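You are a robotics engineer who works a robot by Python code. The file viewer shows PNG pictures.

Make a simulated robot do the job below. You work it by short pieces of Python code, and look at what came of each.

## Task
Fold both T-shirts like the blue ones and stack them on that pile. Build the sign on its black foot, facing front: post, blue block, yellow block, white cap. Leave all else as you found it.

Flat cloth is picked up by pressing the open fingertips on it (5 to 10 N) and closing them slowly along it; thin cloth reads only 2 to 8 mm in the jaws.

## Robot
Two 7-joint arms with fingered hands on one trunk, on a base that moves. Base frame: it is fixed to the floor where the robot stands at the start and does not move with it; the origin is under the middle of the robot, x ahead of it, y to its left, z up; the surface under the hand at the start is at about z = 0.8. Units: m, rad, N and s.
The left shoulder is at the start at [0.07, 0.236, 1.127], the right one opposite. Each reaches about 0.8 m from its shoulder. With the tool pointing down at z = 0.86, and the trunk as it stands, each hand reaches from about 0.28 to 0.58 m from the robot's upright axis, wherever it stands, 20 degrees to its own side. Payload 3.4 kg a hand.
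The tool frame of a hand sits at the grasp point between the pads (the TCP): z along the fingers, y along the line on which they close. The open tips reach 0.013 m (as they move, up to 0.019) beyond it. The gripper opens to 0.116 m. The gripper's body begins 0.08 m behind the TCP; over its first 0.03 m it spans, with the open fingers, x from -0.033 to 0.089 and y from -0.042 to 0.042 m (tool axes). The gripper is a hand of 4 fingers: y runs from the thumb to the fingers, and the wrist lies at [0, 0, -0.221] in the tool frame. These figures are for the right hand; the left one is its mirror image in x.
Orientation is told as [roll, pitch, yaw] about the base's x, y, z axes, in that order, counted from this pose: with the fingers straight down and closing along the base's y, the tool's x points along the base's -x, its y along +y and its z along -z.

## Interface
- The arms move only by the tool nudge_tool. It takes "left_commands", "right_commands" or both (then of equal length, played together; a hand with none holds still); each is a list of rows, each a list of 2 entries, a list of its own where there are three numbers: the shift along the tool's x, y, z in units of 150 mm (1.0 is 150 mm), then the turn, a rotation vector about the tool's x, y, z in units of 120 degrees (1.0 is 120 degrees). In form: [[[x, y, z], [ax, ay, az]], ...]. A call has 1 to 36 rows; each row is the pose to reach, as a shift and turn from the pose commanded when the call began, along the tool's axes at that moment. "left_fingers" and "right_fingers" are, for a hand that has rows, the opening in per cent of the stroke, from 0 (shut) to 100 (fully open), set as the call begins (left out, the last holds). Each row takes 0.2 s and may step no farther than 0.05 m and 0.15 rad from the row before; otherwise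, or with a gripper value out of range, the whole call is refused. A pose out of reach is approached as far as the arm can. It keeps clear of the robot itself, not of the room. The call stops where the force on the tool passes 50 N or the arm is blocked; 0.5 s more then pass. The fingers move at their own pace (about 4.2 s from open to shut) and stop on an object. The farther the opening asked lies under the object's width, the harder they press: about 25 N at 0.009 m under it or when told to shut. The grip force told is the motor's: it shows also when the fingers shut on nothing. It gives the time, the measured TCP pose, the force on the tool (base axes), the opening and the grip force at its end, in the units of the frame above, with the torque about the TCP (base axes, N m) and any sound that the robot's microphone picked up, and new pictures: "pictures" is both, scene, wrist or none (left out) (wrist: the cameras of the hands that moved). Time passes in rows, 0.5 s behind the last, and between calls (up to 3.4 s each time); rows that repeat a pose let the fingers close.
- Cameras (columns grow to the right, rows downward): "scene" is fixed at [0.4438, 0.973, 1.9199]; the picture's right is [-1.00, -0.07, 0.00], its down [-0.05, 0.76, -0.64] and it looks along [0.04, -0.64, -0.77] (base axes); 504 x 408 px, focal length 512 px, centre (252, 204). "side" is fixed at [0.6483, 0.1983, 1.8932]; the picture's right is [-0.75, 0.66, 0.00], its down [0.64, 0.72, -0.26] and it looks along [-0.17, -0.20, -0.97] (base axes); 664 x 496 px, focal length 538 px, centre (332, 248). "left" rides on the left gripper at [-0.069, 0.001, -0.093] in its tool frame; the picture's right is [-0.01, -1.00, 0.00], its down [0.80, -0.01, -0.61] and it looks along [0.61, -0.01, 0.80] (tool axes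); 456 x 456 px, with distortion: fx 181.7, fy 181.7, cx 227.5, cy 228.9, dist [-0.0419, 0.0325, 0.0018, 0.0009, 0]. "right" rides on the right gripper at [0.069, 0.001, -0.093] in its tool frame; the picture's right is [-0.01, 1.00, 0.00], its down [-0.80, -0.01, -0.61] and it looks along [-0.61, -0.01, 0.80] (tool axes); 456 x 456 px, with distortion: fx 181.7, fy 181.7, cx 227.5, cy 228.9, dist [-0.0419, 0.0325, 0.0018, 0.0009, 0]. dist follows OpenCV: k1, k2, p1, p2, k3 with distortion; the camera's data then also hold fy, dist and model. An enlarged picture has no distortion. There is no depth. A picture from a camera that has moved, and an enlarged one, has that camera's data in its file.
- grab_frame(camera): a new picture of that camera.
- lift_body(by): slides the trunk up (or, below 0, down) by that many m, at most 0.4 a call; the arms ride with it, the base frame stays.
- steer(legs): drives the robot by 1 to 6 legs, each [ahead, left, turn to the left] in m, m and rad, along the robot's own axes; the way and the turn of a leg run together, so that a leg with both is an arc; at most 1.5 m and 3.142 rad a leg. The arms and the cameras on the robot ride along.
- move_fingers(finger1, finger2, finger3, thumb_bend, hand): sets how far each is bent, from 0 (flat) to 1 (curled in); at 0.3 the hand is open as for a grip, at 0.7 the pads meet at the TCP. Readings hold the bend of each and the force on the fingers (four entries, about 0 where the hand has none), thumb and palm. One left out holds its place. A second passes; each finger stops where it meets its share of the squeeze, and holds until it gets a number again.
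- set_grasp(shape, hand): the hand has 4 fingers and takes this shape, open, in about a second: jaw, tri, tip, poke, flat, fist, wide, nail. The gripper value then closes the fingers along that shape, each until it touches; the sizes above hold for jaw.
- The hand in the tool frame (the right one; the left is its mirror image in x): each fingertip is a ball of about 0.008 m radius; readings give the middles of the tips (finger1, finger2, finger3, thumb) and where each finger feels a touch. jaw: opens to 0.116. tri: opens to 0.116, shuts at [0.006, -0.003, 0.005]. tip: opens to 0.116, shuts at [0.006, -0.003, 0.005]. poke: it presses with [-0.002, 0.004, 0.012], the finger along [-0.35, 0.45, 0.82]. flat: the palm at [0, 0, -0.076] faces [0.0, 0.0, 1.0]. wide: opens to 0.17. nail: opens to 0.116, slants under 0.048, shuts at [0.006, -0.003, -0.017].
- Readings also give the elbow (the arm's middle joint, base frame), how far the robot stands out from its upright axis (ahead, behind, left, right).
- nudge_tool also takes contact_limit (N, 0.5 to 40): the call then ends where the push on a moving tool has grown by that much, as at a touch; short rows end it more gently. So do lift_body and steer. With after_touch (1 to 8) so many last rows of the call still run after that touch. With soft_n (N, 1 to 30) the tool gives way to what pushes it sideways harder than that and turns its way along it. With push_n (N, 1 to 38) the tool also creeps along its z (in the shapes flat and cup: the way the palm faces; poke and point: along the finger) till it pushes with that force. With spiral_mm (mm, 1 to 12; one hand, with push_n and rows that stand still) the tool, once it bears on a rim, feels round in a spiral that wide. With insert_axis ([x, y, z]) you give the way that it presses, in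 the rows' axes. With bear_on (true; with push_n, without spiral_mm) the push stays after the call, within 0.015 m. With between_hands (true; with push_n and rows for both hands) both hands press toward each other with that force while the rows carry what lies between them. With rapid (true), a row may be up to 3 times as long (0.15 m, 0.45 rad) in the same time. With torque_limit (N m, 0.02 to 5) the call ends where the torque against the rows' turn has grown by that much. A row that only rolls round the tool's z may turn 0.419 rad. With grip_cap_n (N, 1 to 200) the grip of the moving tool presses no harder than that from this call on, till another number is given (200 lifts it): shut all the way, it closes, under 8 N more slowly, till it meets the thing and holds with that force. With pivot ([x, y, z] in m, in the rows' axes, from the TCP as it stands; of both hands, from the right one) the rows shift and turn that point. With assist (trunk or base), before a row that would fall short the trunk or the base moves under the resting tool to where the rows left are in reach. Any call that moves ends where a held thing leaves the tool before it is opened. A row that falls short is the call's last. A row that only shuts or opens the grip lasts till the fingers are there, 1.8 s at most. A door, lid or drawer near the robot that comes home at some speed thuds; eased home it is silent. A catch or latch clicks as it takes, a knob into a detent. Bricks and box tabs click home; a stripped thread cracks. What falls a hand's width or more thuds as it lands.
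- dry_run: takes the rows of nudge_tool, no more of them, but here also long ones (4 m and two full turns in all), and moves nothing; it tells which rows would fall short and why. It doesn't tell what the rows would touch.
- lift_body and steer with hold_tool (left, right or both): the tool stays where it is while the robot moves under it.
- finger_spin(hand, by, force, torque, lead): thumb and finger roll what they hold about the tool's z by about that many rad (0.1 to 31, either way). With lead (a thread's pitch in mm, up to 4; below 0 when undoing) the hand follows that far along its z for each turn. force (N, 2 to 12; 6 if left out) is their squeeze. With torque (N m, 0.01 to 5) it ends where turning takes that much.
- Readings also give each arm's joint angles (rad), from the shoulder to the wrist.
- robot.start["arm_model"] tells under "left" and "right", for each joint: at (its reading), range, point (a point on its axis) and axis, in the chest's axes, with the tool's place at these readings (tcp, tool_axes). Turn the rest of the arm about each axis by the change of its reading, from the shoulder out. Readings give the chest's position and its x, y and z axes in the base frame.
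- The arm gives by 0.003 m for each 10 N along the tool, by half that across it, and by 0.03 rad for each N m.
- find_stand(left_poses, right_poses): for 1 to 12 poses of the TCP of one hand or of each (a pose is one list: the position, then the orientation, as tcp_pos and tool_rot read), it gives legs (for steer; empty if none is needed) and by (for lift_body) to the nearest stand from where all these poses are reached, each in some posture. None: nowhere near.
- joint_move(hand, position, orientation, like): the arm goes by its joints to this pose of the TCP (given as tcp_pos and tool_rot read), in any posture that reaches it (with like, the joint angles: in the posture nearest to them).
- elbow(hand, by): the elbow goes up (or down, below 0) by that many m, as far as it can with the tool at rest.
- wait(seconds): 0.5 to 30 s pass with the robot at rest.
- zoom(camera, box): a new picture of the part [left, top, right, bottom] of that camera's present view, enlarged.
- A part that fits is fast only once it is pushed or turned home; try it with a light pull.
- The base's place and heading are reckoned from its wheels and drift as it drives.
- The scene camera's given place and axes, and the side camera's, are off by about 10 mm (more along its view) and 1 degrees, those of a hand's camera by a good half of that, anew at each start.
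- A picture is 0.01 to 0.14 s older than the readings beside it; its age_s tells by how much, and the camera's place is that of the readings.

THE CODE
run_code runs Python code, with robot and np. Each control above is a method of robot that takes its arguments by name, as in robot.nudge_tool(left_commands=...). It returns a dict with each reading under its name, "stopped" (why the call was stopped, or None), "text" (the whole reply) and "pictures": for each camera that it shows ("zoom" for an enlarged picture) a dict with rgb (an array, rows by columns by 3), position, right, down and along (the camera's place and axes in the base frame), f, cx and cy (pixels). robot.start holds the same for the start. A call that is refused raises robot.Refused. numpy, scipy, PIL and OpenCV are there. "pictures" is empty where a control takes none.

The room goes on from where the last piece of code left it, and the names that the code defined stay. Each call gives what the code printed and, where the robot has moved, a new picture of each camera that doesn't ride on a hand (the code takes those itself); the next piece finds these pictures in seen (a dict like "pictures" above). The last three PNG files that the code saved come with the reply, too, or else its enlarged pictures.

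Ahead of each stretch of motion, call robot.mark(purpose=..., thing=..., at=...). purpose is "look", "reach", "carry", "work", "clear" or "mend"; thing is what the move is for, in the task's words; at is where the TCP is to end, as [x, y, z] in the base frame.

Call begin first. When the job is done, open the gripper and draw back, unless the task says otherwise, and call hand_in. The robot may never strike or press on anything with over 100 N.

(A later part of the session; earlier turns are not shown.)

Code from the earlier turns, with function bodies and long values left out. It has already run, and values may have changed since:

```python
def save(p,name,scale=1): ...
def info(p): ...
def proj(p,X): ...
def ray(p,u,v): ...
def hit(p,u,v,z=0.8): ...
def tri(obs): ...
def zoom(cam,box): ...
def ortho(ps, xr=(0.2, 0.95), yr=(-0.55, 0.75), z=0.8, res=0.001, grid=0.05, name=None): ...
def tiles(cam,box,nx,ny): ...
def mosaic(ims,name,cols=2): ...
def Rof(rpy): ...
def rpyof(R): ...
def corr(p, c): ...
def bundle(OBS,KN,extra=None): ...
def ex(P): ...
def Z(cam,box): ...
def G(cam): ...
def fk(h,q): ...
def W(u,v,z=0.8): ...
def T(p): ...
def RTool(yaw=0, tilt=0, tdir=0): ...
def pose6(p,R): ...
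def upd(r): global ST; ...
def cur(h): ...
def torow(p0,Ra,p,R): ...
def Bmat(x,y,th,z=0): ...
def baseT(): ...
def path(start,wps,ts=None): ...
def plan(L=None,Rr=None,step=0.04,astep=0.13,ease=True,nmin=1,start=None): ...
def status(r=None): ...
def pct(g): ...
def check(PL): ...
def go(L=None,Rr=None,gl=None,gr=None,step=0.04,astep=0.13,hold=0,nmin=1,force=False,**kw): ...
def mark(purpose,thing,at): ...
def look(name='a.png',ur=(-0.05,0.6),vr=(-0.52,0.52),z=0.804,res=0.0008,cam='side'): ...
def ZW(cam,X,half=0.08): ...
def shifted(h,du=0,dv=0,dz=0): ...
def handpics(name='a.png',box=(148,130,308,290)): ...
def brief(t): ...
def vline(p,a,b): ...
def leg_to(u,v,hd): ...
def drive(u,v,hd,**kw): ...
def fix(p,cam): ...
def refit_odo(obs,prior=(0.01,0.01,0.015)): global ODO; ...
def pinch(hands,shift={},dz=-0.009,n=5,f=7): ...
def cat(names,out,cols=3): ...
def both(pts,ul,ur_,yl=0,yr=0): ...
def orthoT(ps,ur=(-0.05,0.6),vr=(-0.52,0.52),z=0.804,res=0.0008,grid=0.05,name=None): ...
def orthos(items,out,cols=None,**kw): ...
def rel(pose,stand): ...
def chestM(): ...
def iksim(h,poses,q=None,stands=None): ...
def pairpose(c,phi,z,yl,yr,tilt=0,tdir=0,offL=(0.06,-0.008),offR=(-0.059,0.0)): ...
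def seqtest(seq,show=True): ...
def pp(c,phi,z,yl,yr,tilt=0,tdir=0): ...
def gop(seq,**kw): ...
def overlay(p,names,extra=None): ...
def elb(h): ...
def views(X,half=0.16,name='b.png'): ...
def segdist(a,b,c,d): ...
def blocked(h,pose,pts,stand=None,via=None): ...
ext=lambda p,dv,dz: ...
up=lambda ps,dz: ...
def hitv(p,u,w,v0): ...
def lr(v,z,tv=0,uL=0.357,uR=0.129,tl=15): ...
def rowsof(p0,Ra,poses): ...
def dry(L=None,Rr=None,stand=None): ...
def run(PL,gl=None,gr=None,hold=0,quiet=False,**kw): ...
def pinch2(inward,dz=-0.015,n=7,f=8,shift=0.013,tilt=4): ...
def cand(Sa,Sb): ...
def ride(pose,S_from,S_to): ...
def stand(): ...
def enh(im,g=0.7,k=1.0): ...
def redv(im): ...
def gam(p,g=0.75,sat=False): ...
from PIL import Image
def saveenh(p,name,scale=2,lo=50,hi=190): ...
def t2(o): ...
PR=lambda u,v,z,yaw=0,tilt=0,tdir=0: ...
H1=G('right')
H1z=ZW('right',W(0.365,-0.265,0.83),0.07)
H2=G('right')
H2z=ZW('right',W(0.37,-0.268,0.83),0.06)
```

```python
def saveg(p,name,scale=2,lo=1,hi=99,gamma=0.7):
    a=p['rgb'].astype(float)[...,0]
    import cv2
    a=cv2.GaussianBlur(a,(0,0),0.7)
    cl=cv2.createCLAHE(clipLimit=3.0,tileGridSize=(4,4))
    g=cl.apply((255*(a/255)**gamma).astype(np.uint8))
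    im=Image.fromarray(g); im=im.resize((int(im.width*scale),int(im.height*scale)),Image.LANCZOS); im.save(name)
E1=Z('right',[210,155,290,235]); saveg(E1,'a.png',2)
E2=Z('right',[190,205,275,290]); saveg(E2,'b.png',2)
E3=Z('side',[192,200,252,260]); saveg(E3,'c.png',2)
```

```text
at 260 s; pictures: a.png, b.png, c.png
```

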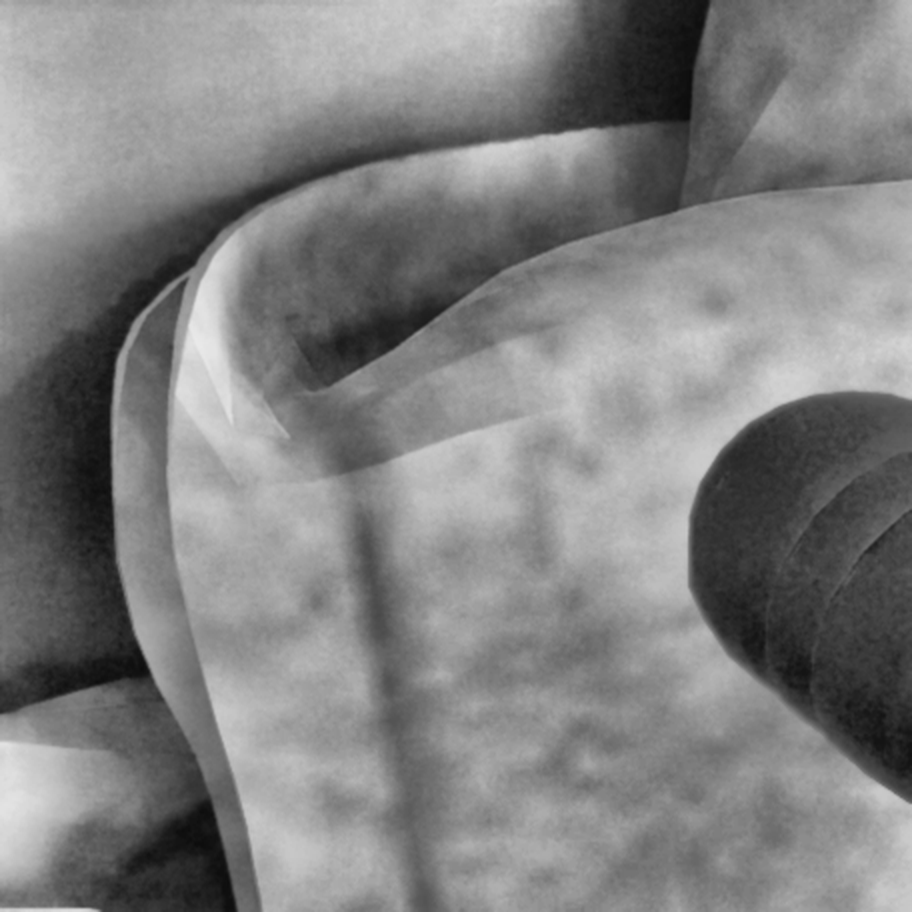

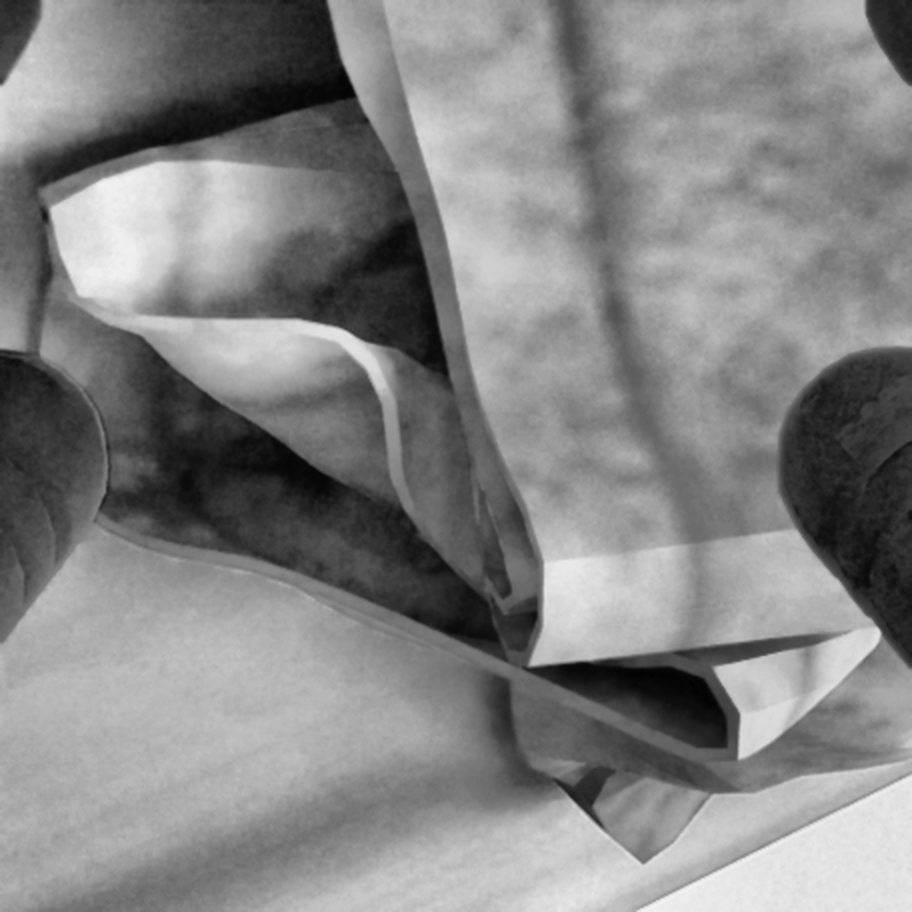

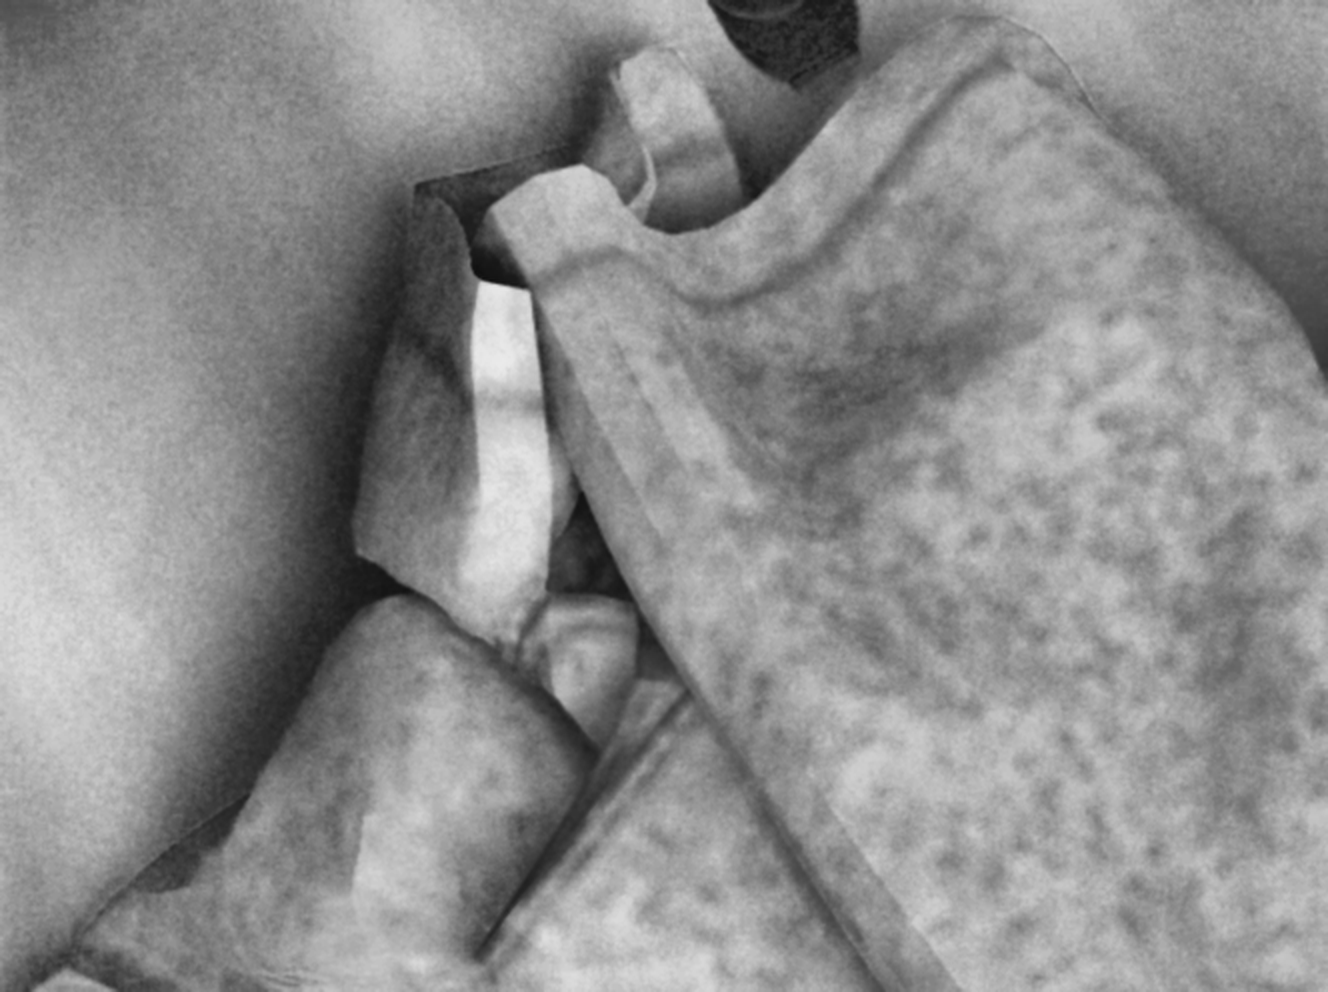

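```python
for k,o in {'crease':[(E1,310,395),(E3,1005,62)],'curl':[(E1,185,320),(E3,965,16)],'cuffc':[(E2,50,207),(E3,668,46)],'cuffc2':[(E2,78,297),(E3,620,66)],'ridge':[(E2,543,562),(E3,582,165)],'cuffbend':[(E2,385,385),(E3,650,190)]}.items():
    r=t2(o); print(k,np.round(T(r[0]),3),np.round(r[1],1).tolist())
# hem edge: intersect side-camera rays with right-camera edge curve
def curve_match(p1,pts1,p2,pts2):
    pts2=np.array(pts2,float); d=np.vstack([np.linspace(pts2[i],pts2[i+1],30) for i in range(len(pts2)-1)])
    for q in pts1:
        best=None
        for z in np.arange(0.8,0.88,0.0005):
            X=hit(p1,q[0]/2,q[1]/2,z); uv=np.array(proj(p2,X)).ravel()[:2]*2
            e=np.min(np.linalg.norm(d-uv,axis=1))
            if best is None or e<best[0]: best=(e,X)
        print(q,np.round(T(best[1]),3),round(best[0],1))
curve_match(H2z,[(355,290),(350,380),(372,470),(395,560),(415,660),(450,745)],E3,[(582,165),(615,190),(640,225),(675,235),(740,210),(800,145),(880,65),(945,18),(1000,18),(1045,40),(1090,105)])
for px in [(670,125),(560,135),(450,158),(380,200),(135,525),(335,470),(320,300),(320,400)]:
    print(px,[np.round(T(hit(H2z,px[0]/2,px[1]/2,z))[:2],3) for z in (0.802,0.812,0.822)])
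```

```text
crease [ 0.345 -0.271  0.83 ] [[2.4, -6.1], [-4.1, -0.2]]
curl [ 0.343 -0.279  0.824] [[-5.5, 15.5], [9.1, -0.4]]
cuffc [ 0.38  -0.305  0.812] [[5.9, -10.4], [-8.5, -2.7]]
cuffc2 [ 0.386 -0.305  0.816] [[7.3, -12.4], [-10.1, -3.6]]
ridge [ 0.397 -0.28   0.855] [[7.2, -13.1], [-10.2, -3.6]]
cuffbend [ 0.392 -0.282  0.833] [[9.3, -17.1], [-14.0, -4.3]]
(355, 290) [ 0.345 -0.28   0.825] 1.4
(350, 380) [ 0.357 -0.281  0.825] 1.5
(372, 470) [ 0.372 -0.277  0.824] 0.7
(395, 560) [ 0.387 -0.275  0.826] 1.8
(415, 660) [ 0.394 -0.279  0.839] 1.3
(450, 745) [ 0.397 -0.281  0.852] 23.1
(670, 125) [array([ 0.343, -0.215]), array([ 0.339, -0.223]), array([ 0.334, -0.232])]
(560, 135) [array([ 0.341, -0.235]), array([ 0.337, -0.242]), array([ 0.333, -0.249])]
(450, 158) [array([ 0.341, -0.253]), array([ 0.337, -0.259]), array([ 0.333, -0.265])]
(380, 200) [array([ 0.345, -0.264]), array([ 0.341, -0.269]), array([ 0.336, -0.275])]
(135, 525) [array([ 0.386, -0.304]), array([ 0.379, -0.307]), array([ 0.371, -0.31 ])]
(335, 470) [array([ 0.386, -0.272]), array([ 0.379, -0.277]), array([ 0.372, -0.282])]
(320, 300) [array([ 0.358, -0.274]), array([ 0.352, -0.278]), array([ 0.347, -0.283])]
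(320, 400) [array([ 0.373, -0.274]), array([ 0.367, -0.279]), array([ 0.361, -0.284])]
at 260 s; pictures: none, as the robot has not moved
```

```python
r=go(Rr=[PR(0.353,-0.285,0.848,0,31,90),PR(0.353,-0.273,0.837,0,32,90)],step=0.02,contact_limit=6)
print(r['stopped']); print(r['text'][:1500])
H3=G('right'); save(H3,'a.png',2)
H3z=ZW('right',W(0.355,-0.268,0.825),0.055); saveenh(H3z,'b.png',2,10,150)
```

```text
NOT RUN: right hand would fall short: row 3, 4 (row 3: the arm is stretched; short by 0.003 m and 0.0 rad; the last pose is in reach with the trunk moved by -0.15 m; with assist the robot looks for a place from which the rows are in reach)
Traceback (most recent call last):
  File "code105", line 1, in <module>
    r=go(Rr=[PR(0.353,-0.285,0.848,0,31,90),PR(0.353,-0.273,0.837,0,32,90)],step=0.02,contact_limit=6)
  File "code12", line 62, in go
    if 'every row is in reach' not in t and not force: print('NOT RUN:',t); raise RuntimeError('reach')
                                                                            ^^^^^^^^^^^^^^^^^^^^^^^^^^^
RuntimeError: reach
at 260 s; pictures: scene, side
```

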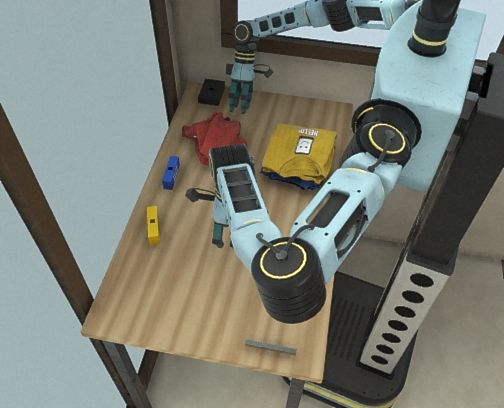

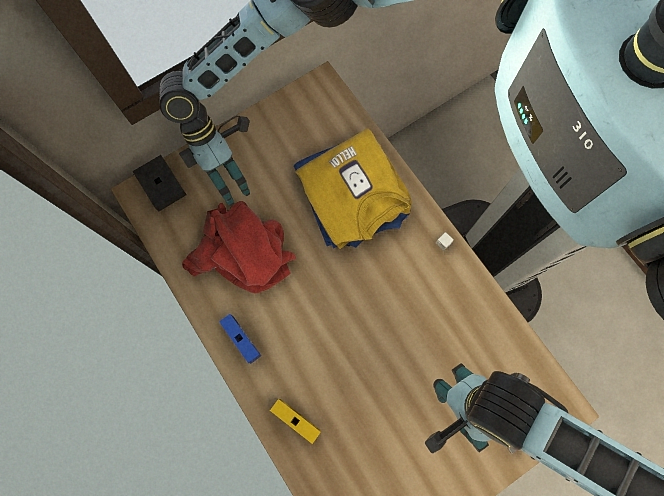

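```python
upd(robot.lift_body(by=-0.025))
r=go(Rr=[PR(0.353,-0.273,0.837,0,31,90)],step=0.015,contact_limit=6)
print(r['stopped']); print(r['text'][:1500])
H3=G('right'); save(H3,'a.png',2)
H3z=ZW('right',W(0.355,-0.268,0.825),0.055); saveenh(H3z,'b.png',2,10,150)
```

```text
left T [0.2403 0.2782 0.9967] z-ax [-0.    0.01 -1.  ] y-ax [0. 1. 0.] F [-0.7  0.2  0.6] gap 0.0407 grip 0.1 q [1.77, 1.49, -2.07, 2.42, -1.79, 1.37, -0.42]
right T [ 0.3533 -0.2724  0.8366] z-ax [-0.    0.52 -0.86] y-ax [-0.    0.86  0.52] F [ 1.3 -0.5  0.5] gap 0.0456 grip 0.1 q [1.09, 0.5, -1.61, 0.6, 2.14, -1.19, -1.93]
   right joints allow a turn about the tool's z of : [5.061, -1.047]
t 263.2 base (array([-0.1254,  0.0631]), np.float64(-11.97), 1.2924)
None
time_s: 263.2
left_tcp_pos: [0.5155, 0.3339, 0.9967]
left_tool_rot: [0.005, 0.003, -0.164]
left_wrist_force: [-0.7, 0.3, 0.6]
left_wrist_torque: [-0.05, -0.11, 0.01]
left_finger_gap: 0.0407
left_grip_force: 0.1
left_shape: jaw
left_bend: [0.57, 0.56, 0.57, 0.56]
left_finger forces: [0.0, 0.0, 0.1, 0.0, 0.0, 0.1]
left_fingertips: [[-0.019, 0.0287, 0.0034], [0.0199, 0.0282, 0.0037], [0.0185, -0.0283, 0.0047], [-0.0191, -0.028, 0.0036]]
left_joint angles: [1.773, 1.494, -2.073, 2.423, -1.792, 1.368, -0.415]
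left_elbow: [0.412, 0.612, 1.288]
right_tcp_pos: [0.5387, -0.2277, 0.8366]
right_tool_rot: [0.543, -0.002, -0.157]
right_wrist_force: [1.2, -0.7, 0.5]
right_wrist_torque: [0.03, 0.18, 0.12]
right_finger_gap: 0.0456
right_grip_force: 0.1
right_shape: jaw
right_bend: [0.54, 0.55, 0.54, 0.54]
right_finger forces: [0.1, 0.0, 0.0, 0.0, 0.0, 0.1]
right_fingertips: [[0.0183, 0.0308, 0.0043], [-0.0193, 0.0301, 0.0049], [-0.0191, -0.0302, 0.0055], [0.0174, -0.0312, 0.0038]]
right_joint angles: [1.089, 0.504, -1.613, 0.602, 2.14, -1.194, -1.932]
right_elbow: [0.269, -0.244, 1.174]
right joints allow a turn about the tool's z of: [5.061, -1.047]
trunk travel left (down, up): [-0.799, 0.141]
robot x, y, heading: [0.12, 0.1803, -0.37]
stands out: [0.61, 0.26, 0.57, 0.41]
chest position: [0.1221, 0.1819, 1.2924]
chest axes: [[0.9321, -0.3622, -0.0024], [0.3622, 0.9321, -0.0003], [0.0024, -0.0006, 1.0]]
at 263 s; pictures: scene, side, a.png, b.png
```

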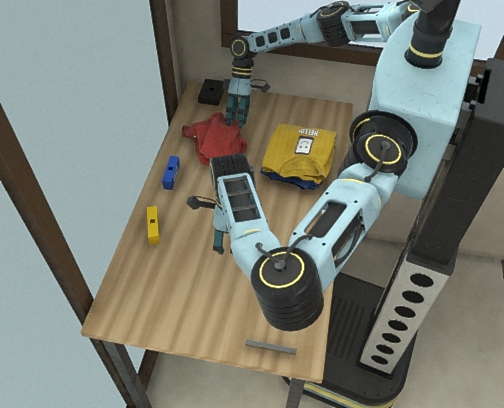

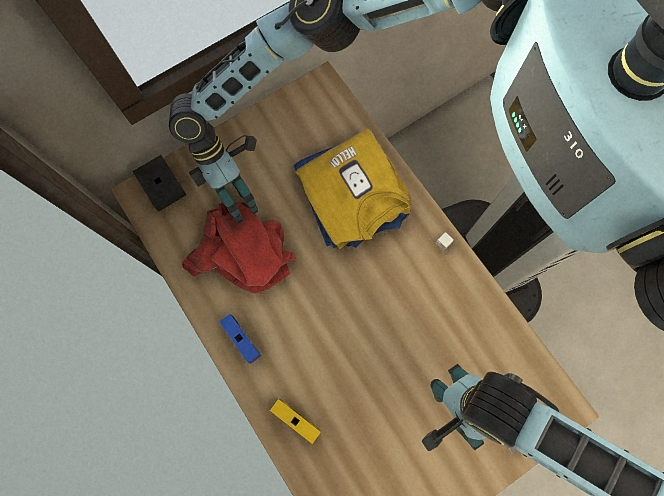

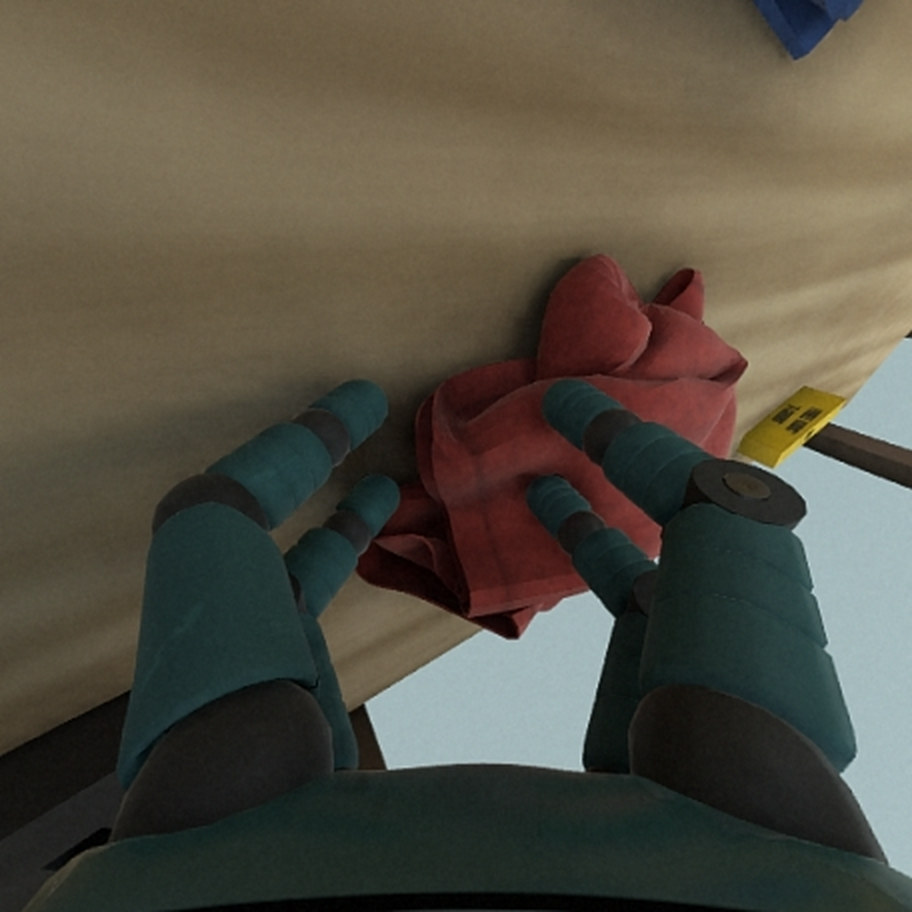

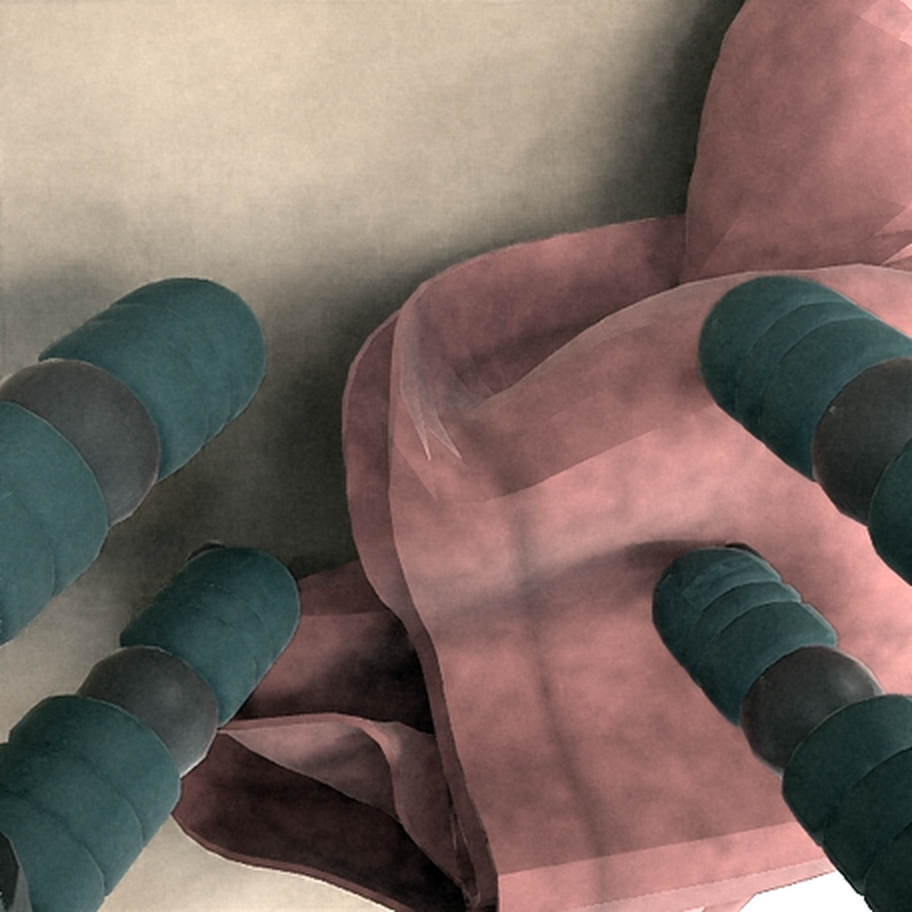

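```python
try:
    r=go(Rr=[PR(0.353,-0.270,0.831,0,31,90),PR(0.353,-0.264,0.826,0,29,90),PR(0.353,-0.260,0.823,0,27,90)],gr=0.0,step=0.0035,hold=3)
except RuntimeError as e:
    print(e)
print(r['right_finger forces'])
H4=G('right'); 
H4z=ZW('right',W(0.355,-0.262,0.825),0.055); saveenh(H4z,'b.png',2,10,150)
```

```text
left T [0.2404 0.2783 0.9967] z-ax [-0.    0.01 -1.  ] y-ax [0. 1. 0.] F [-0.9  0.3  0.7] gap 0.0407 grip 0.0 q [1.77, 1.49, -2.07, 2.42, -1.79, 1.37, -0.42]
right T [ 0.3532 -0.2604  0.8234] z-ax [-0.    0.45 -0.89] y-ax [0.   0.89 0.45] F [ 1.6 -0.4  1.5] gap 0.0 grip 25.5 q [1.09, 0.51, -1.66, 0.7, 2.07, -1.11, -1.82]
   right joints allow a turn about the tool's z of : [4.887, -1.222]
t 266.0 base (array([-0.1254,  0.0631]), np.float64(-11.97), 1.2924)
[0.0, 0.1, 0.0, 0.0, 0.0, 0.0]
at 266 s; pictures: scene, side, b.png
```

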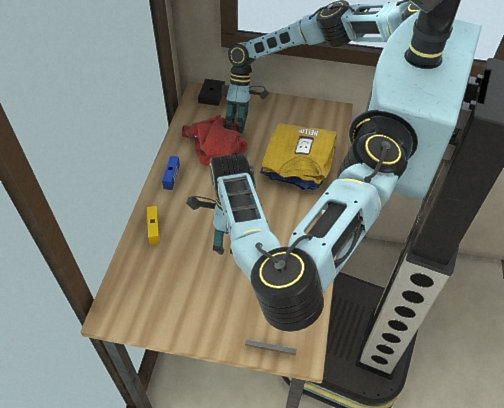

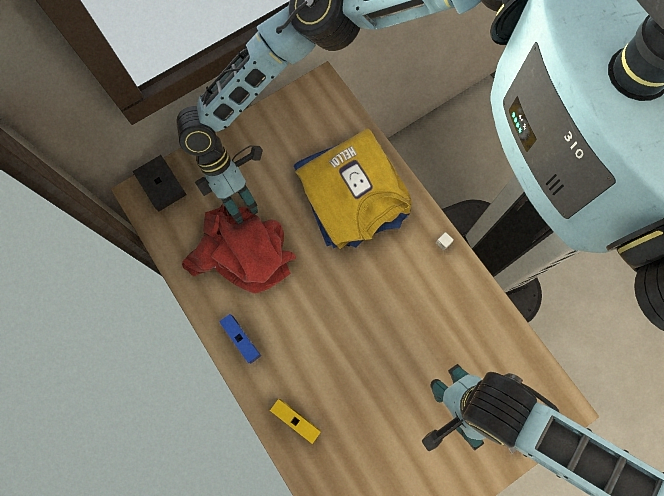

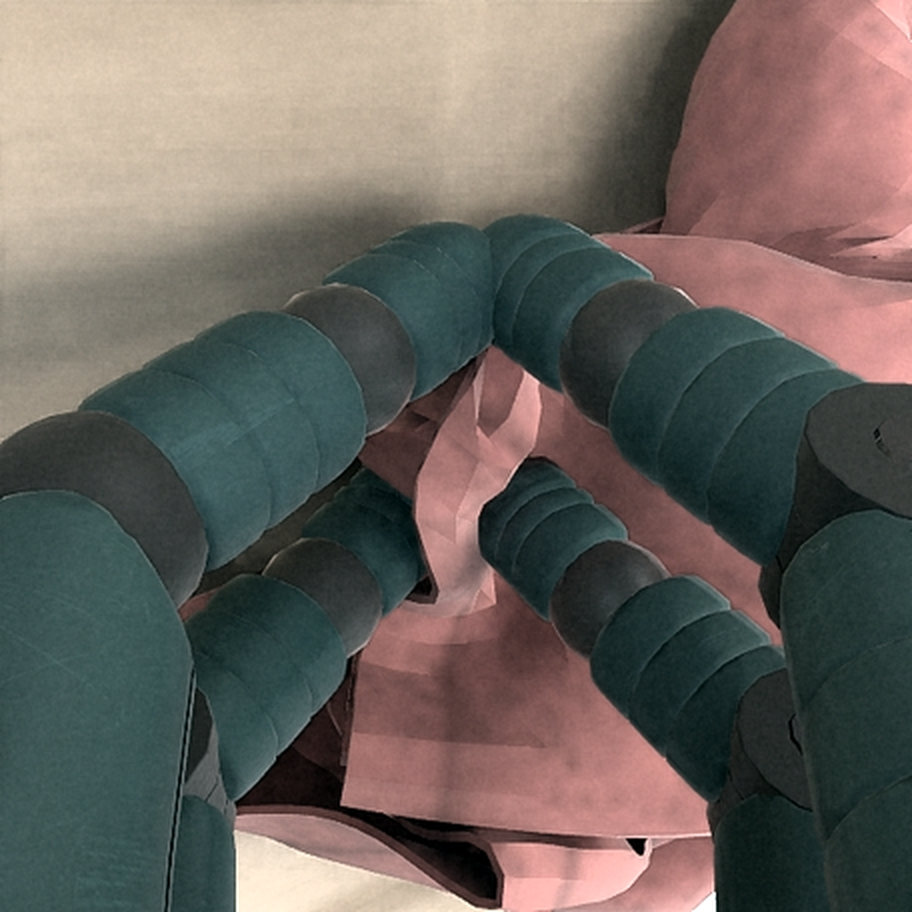

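```python
mark('work','red T-shirt',W(0.35,-0.15,1.02))
r=go(Rr=[PR(0.353,-0.255,0.87,0,22,90),PR(0.35,-0.21,0.97,0,10,90),PR(0.345,-0.16,1.03,0,0,90)],step=0.03)
print(elb('right'))
H5=G('right'); save(H5,'a.png',2)
S5=ZW('scene',W(0.37,-0.17,0.91),0.16); saveenh(S5,'b.png',2,30,190)
S6=ZW('side',W(0.37,-0.17,0.91),0.15); saveenh(S6,'c.png',1.6,30,190)
```

```text
left T [0.2405 0.2786 0.9966] z-ax [-0.    0.01 -1.  ] y-ax [0. 1. 0.] F [-0.9  0.1  0.9] gap 0.0407 grip 0.0 q [1.77, 1.49, -2.07, 2.42, -1.79, 1.37, -0.42]
right T [ 0.3444 -0.1596  1.0299] z-ax [ 0.  0. -1.] y-ax [0. 1. 0.] F [-0.3 -0.3 -0.6] gap 0.0 grip 25.0 q [1.71, 0.55, -1.88, 1.57, 1.7, -1.33, -0.79]
   right joints allow a turn about the tool's z of : [3.84, -2.094]
t 268.7 base (array([-0.1254,  0.0631]), np.float64(-11.97), 1.2924)
[ 0.10954721 -0.34778236  1.319     ]
at 271 s; pictures: scene, side, a.png, b.png, c.png
```

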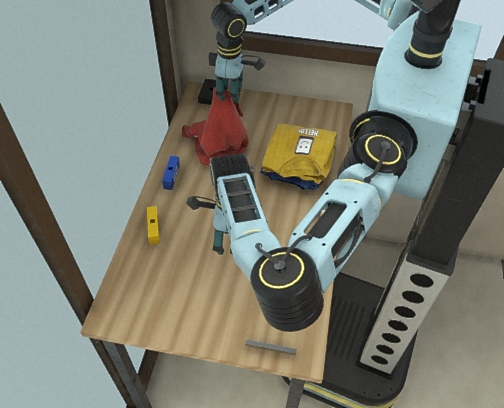

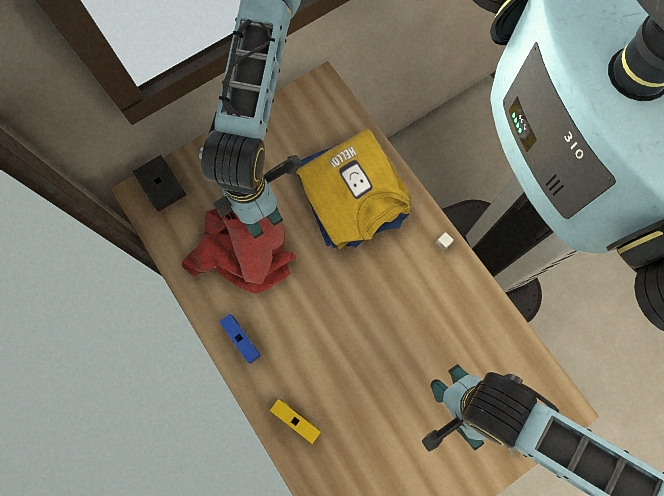

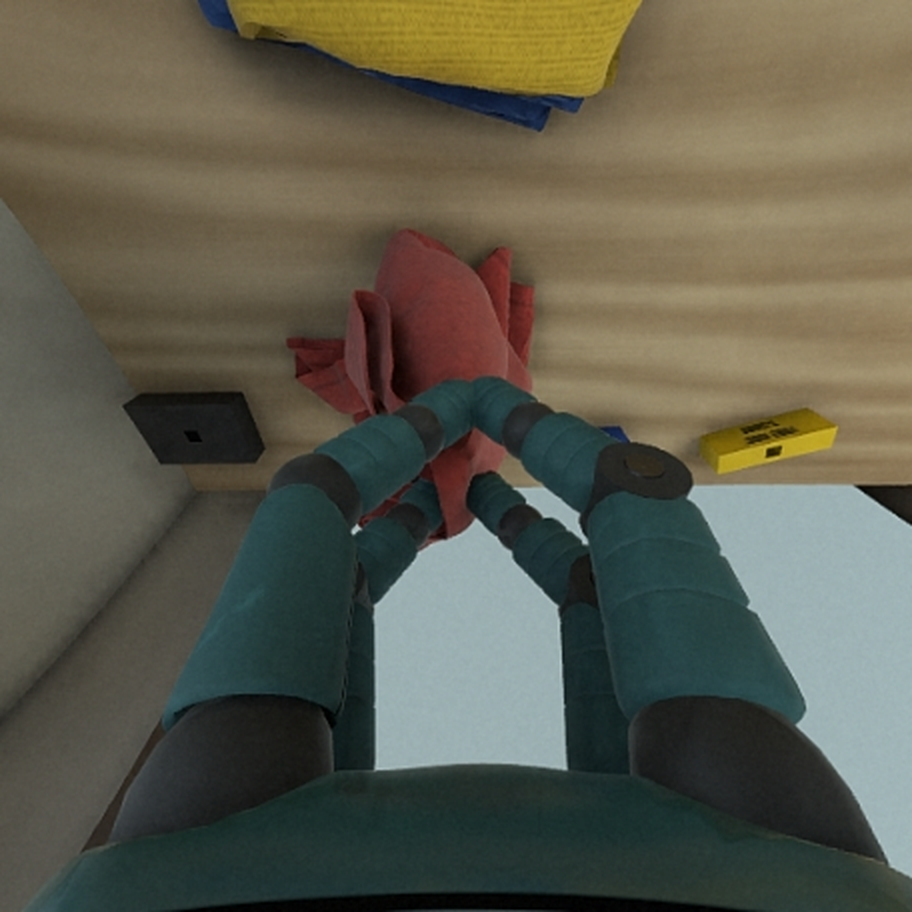

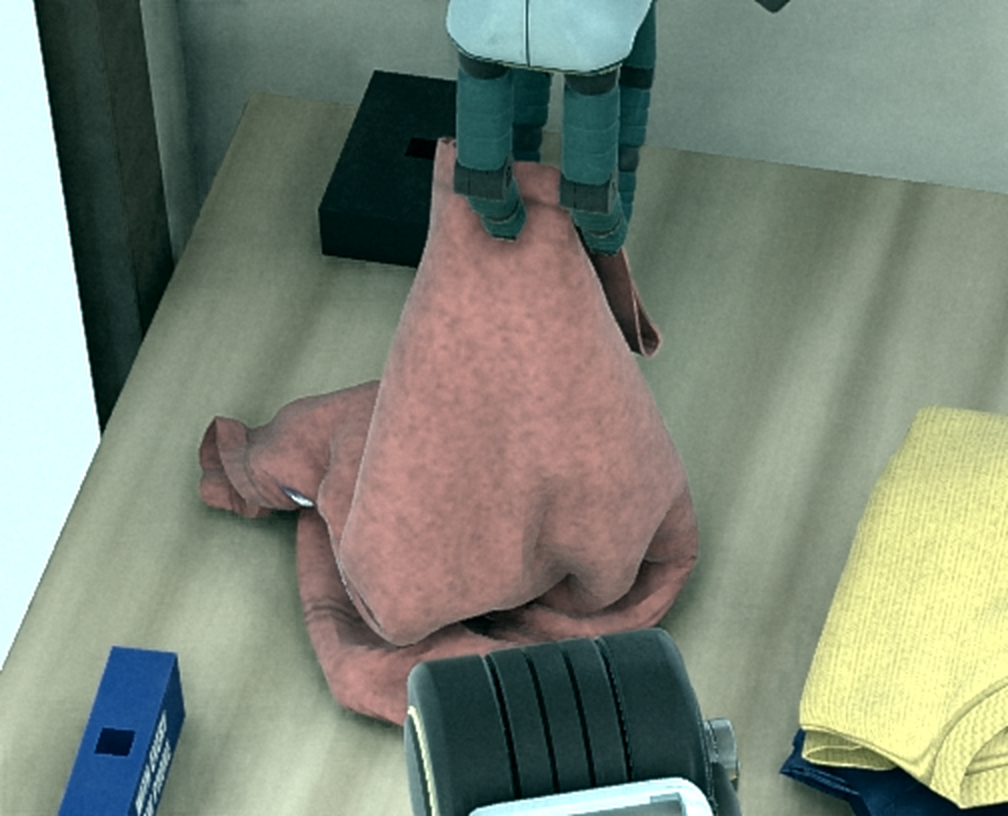

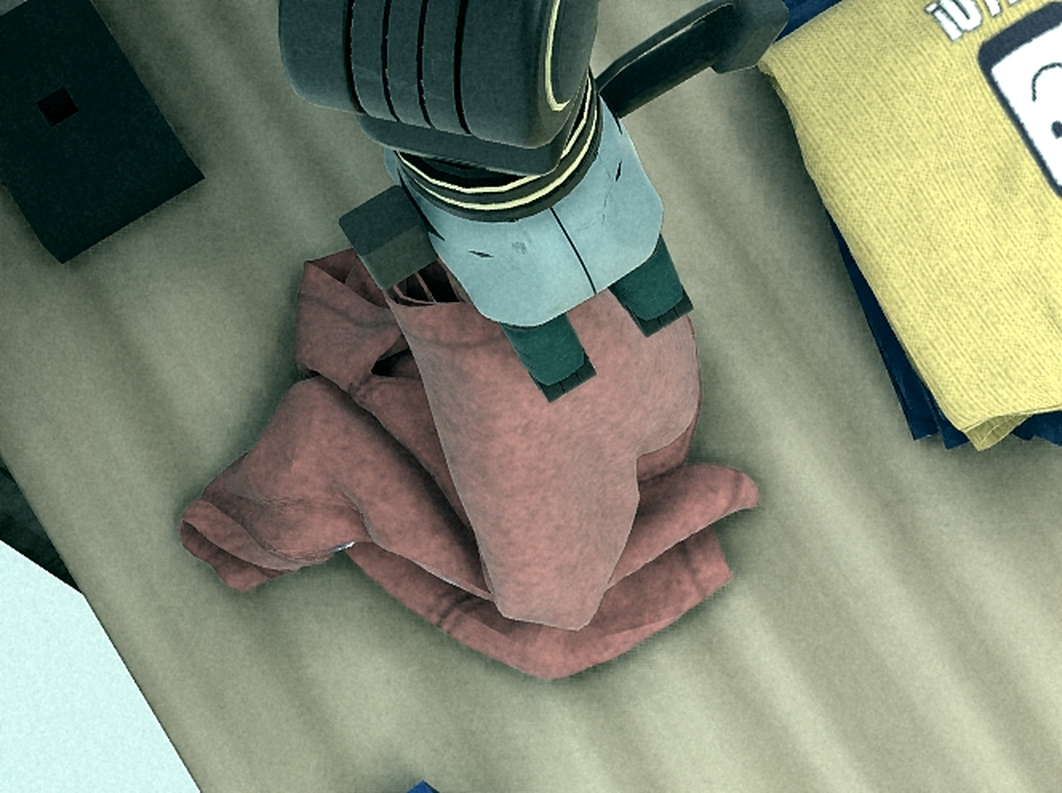

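```python
mark('work','red T-shirt',W(0.30,-0.03,1.30))
upd(robot.lift_body(by=0.135))
r=go(Rr=[PR(0.33,-0.13,1.24,0,0,0),PR(0.30,-0.02,1.30,0,8,0)],step=0.03)
print(elb('right'))
H5=G('right'); save(H5,'a.png',2)
S5=ZW('scene',W(0.32,-0.05,1.05),0.27); saveenh(S5,'b.png',2,30,190)
S6=ZW('side',W(0.32,-0.05,1.05),0.2); saveenh(S6,'c.png',1.6,30,190)
```

```text
left T [0.2407 0.2787 1.1317] z-ax [-0.    0.01 -1.  ] y-ax [0. 1. 0.] F [-1.2  1.1 -0.3] gap 0.0407 grip 0.0 q [1.84, 1.49, -2.14, 2.42, -1.78, 1.37, -0.41]
right T [ 0.2997 -0.0201  1.3004] z-ax [ 0.13 -0.   -0.99] y-ax [ 0.  1. -0.] F [-0.3 -0.5 -0.5] gap 0.0 grip 25.0 q [1.98, 0.32, -1.7, 1.74, 1.82, -1.46, -0.39]
   right joints allow a turn about the tool's z of : [3.84, -2.618]
t 276.3 base (array([-0.1254,  0.0631]), np.float64(-11.97), 1.4263)
[ 0.12342524 -0.28980478  1.529     ]
at 278 s; pictures: scene, side, a.png, b.png, c.png
```

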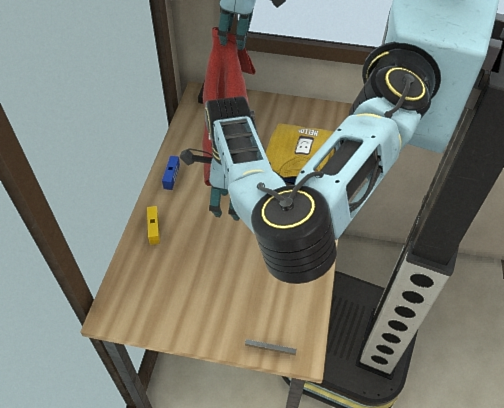

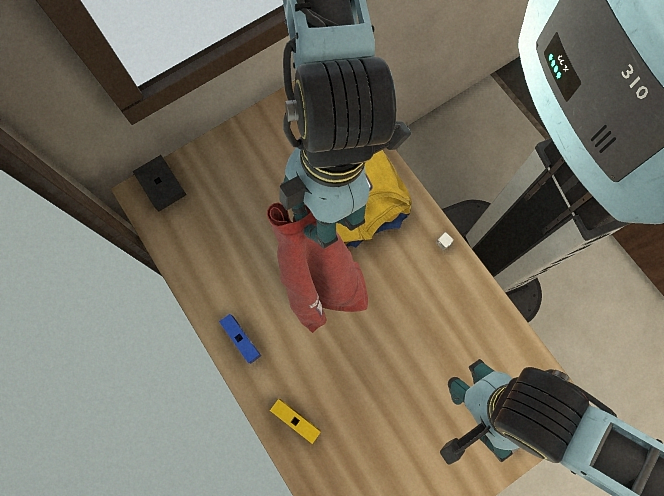

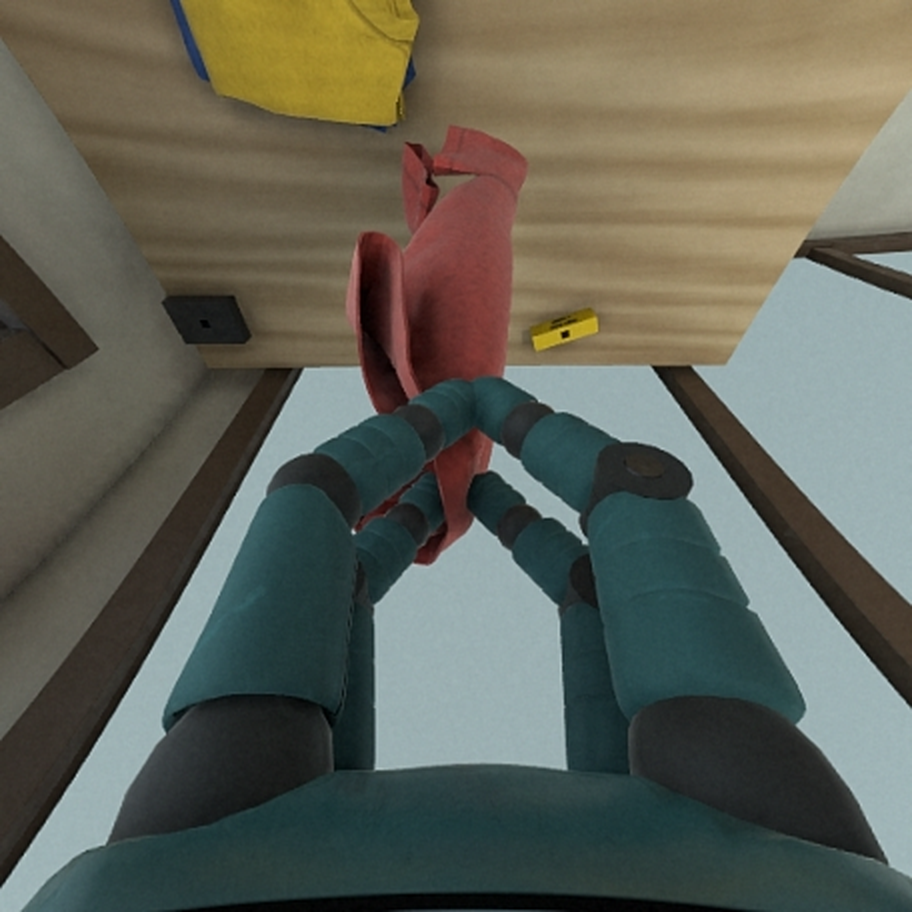

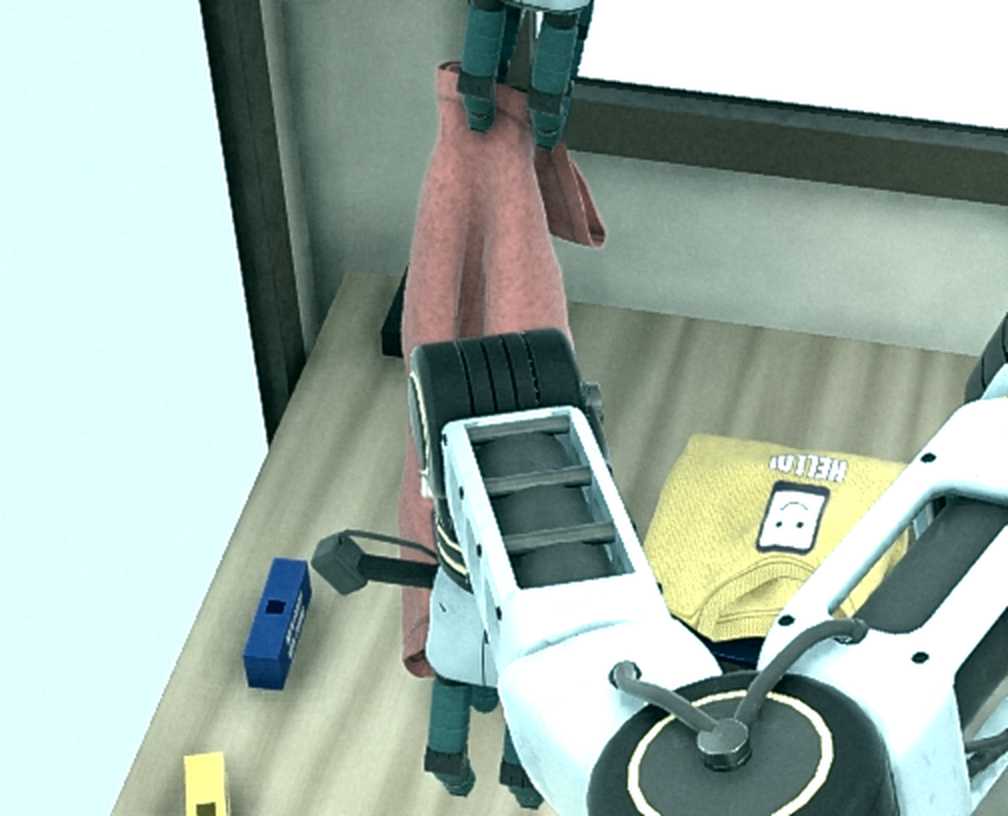

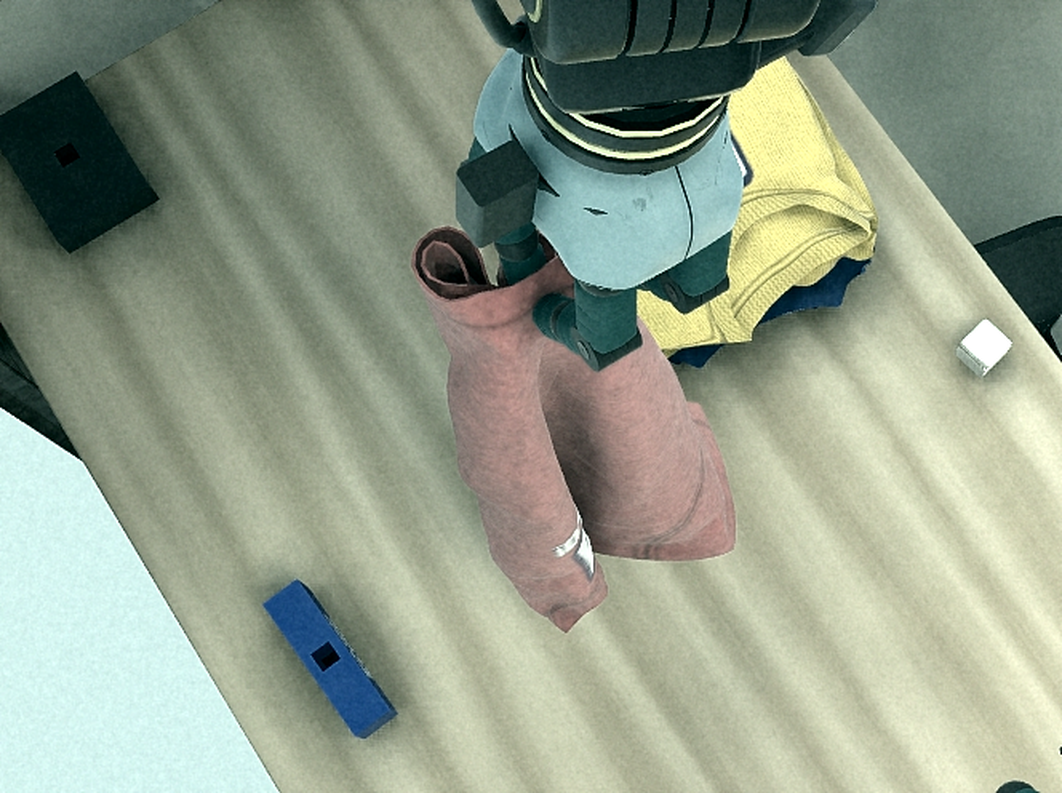

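```python
K1=Z('right',[150,190,270,310]); saveenh(K1,'a.png',2,10,150)
K2=Z('right',[160,50,290,215]); saveenh(K2,'b.png',2,10,170)
K3=Z('side',[255,190,335,260]); saveenh(K3,'c.png',2,10,190)
K4=Z('scene',[195,10,275,100])
```

```text
at 283 s; pictures: a.png, b.png, c.png
```

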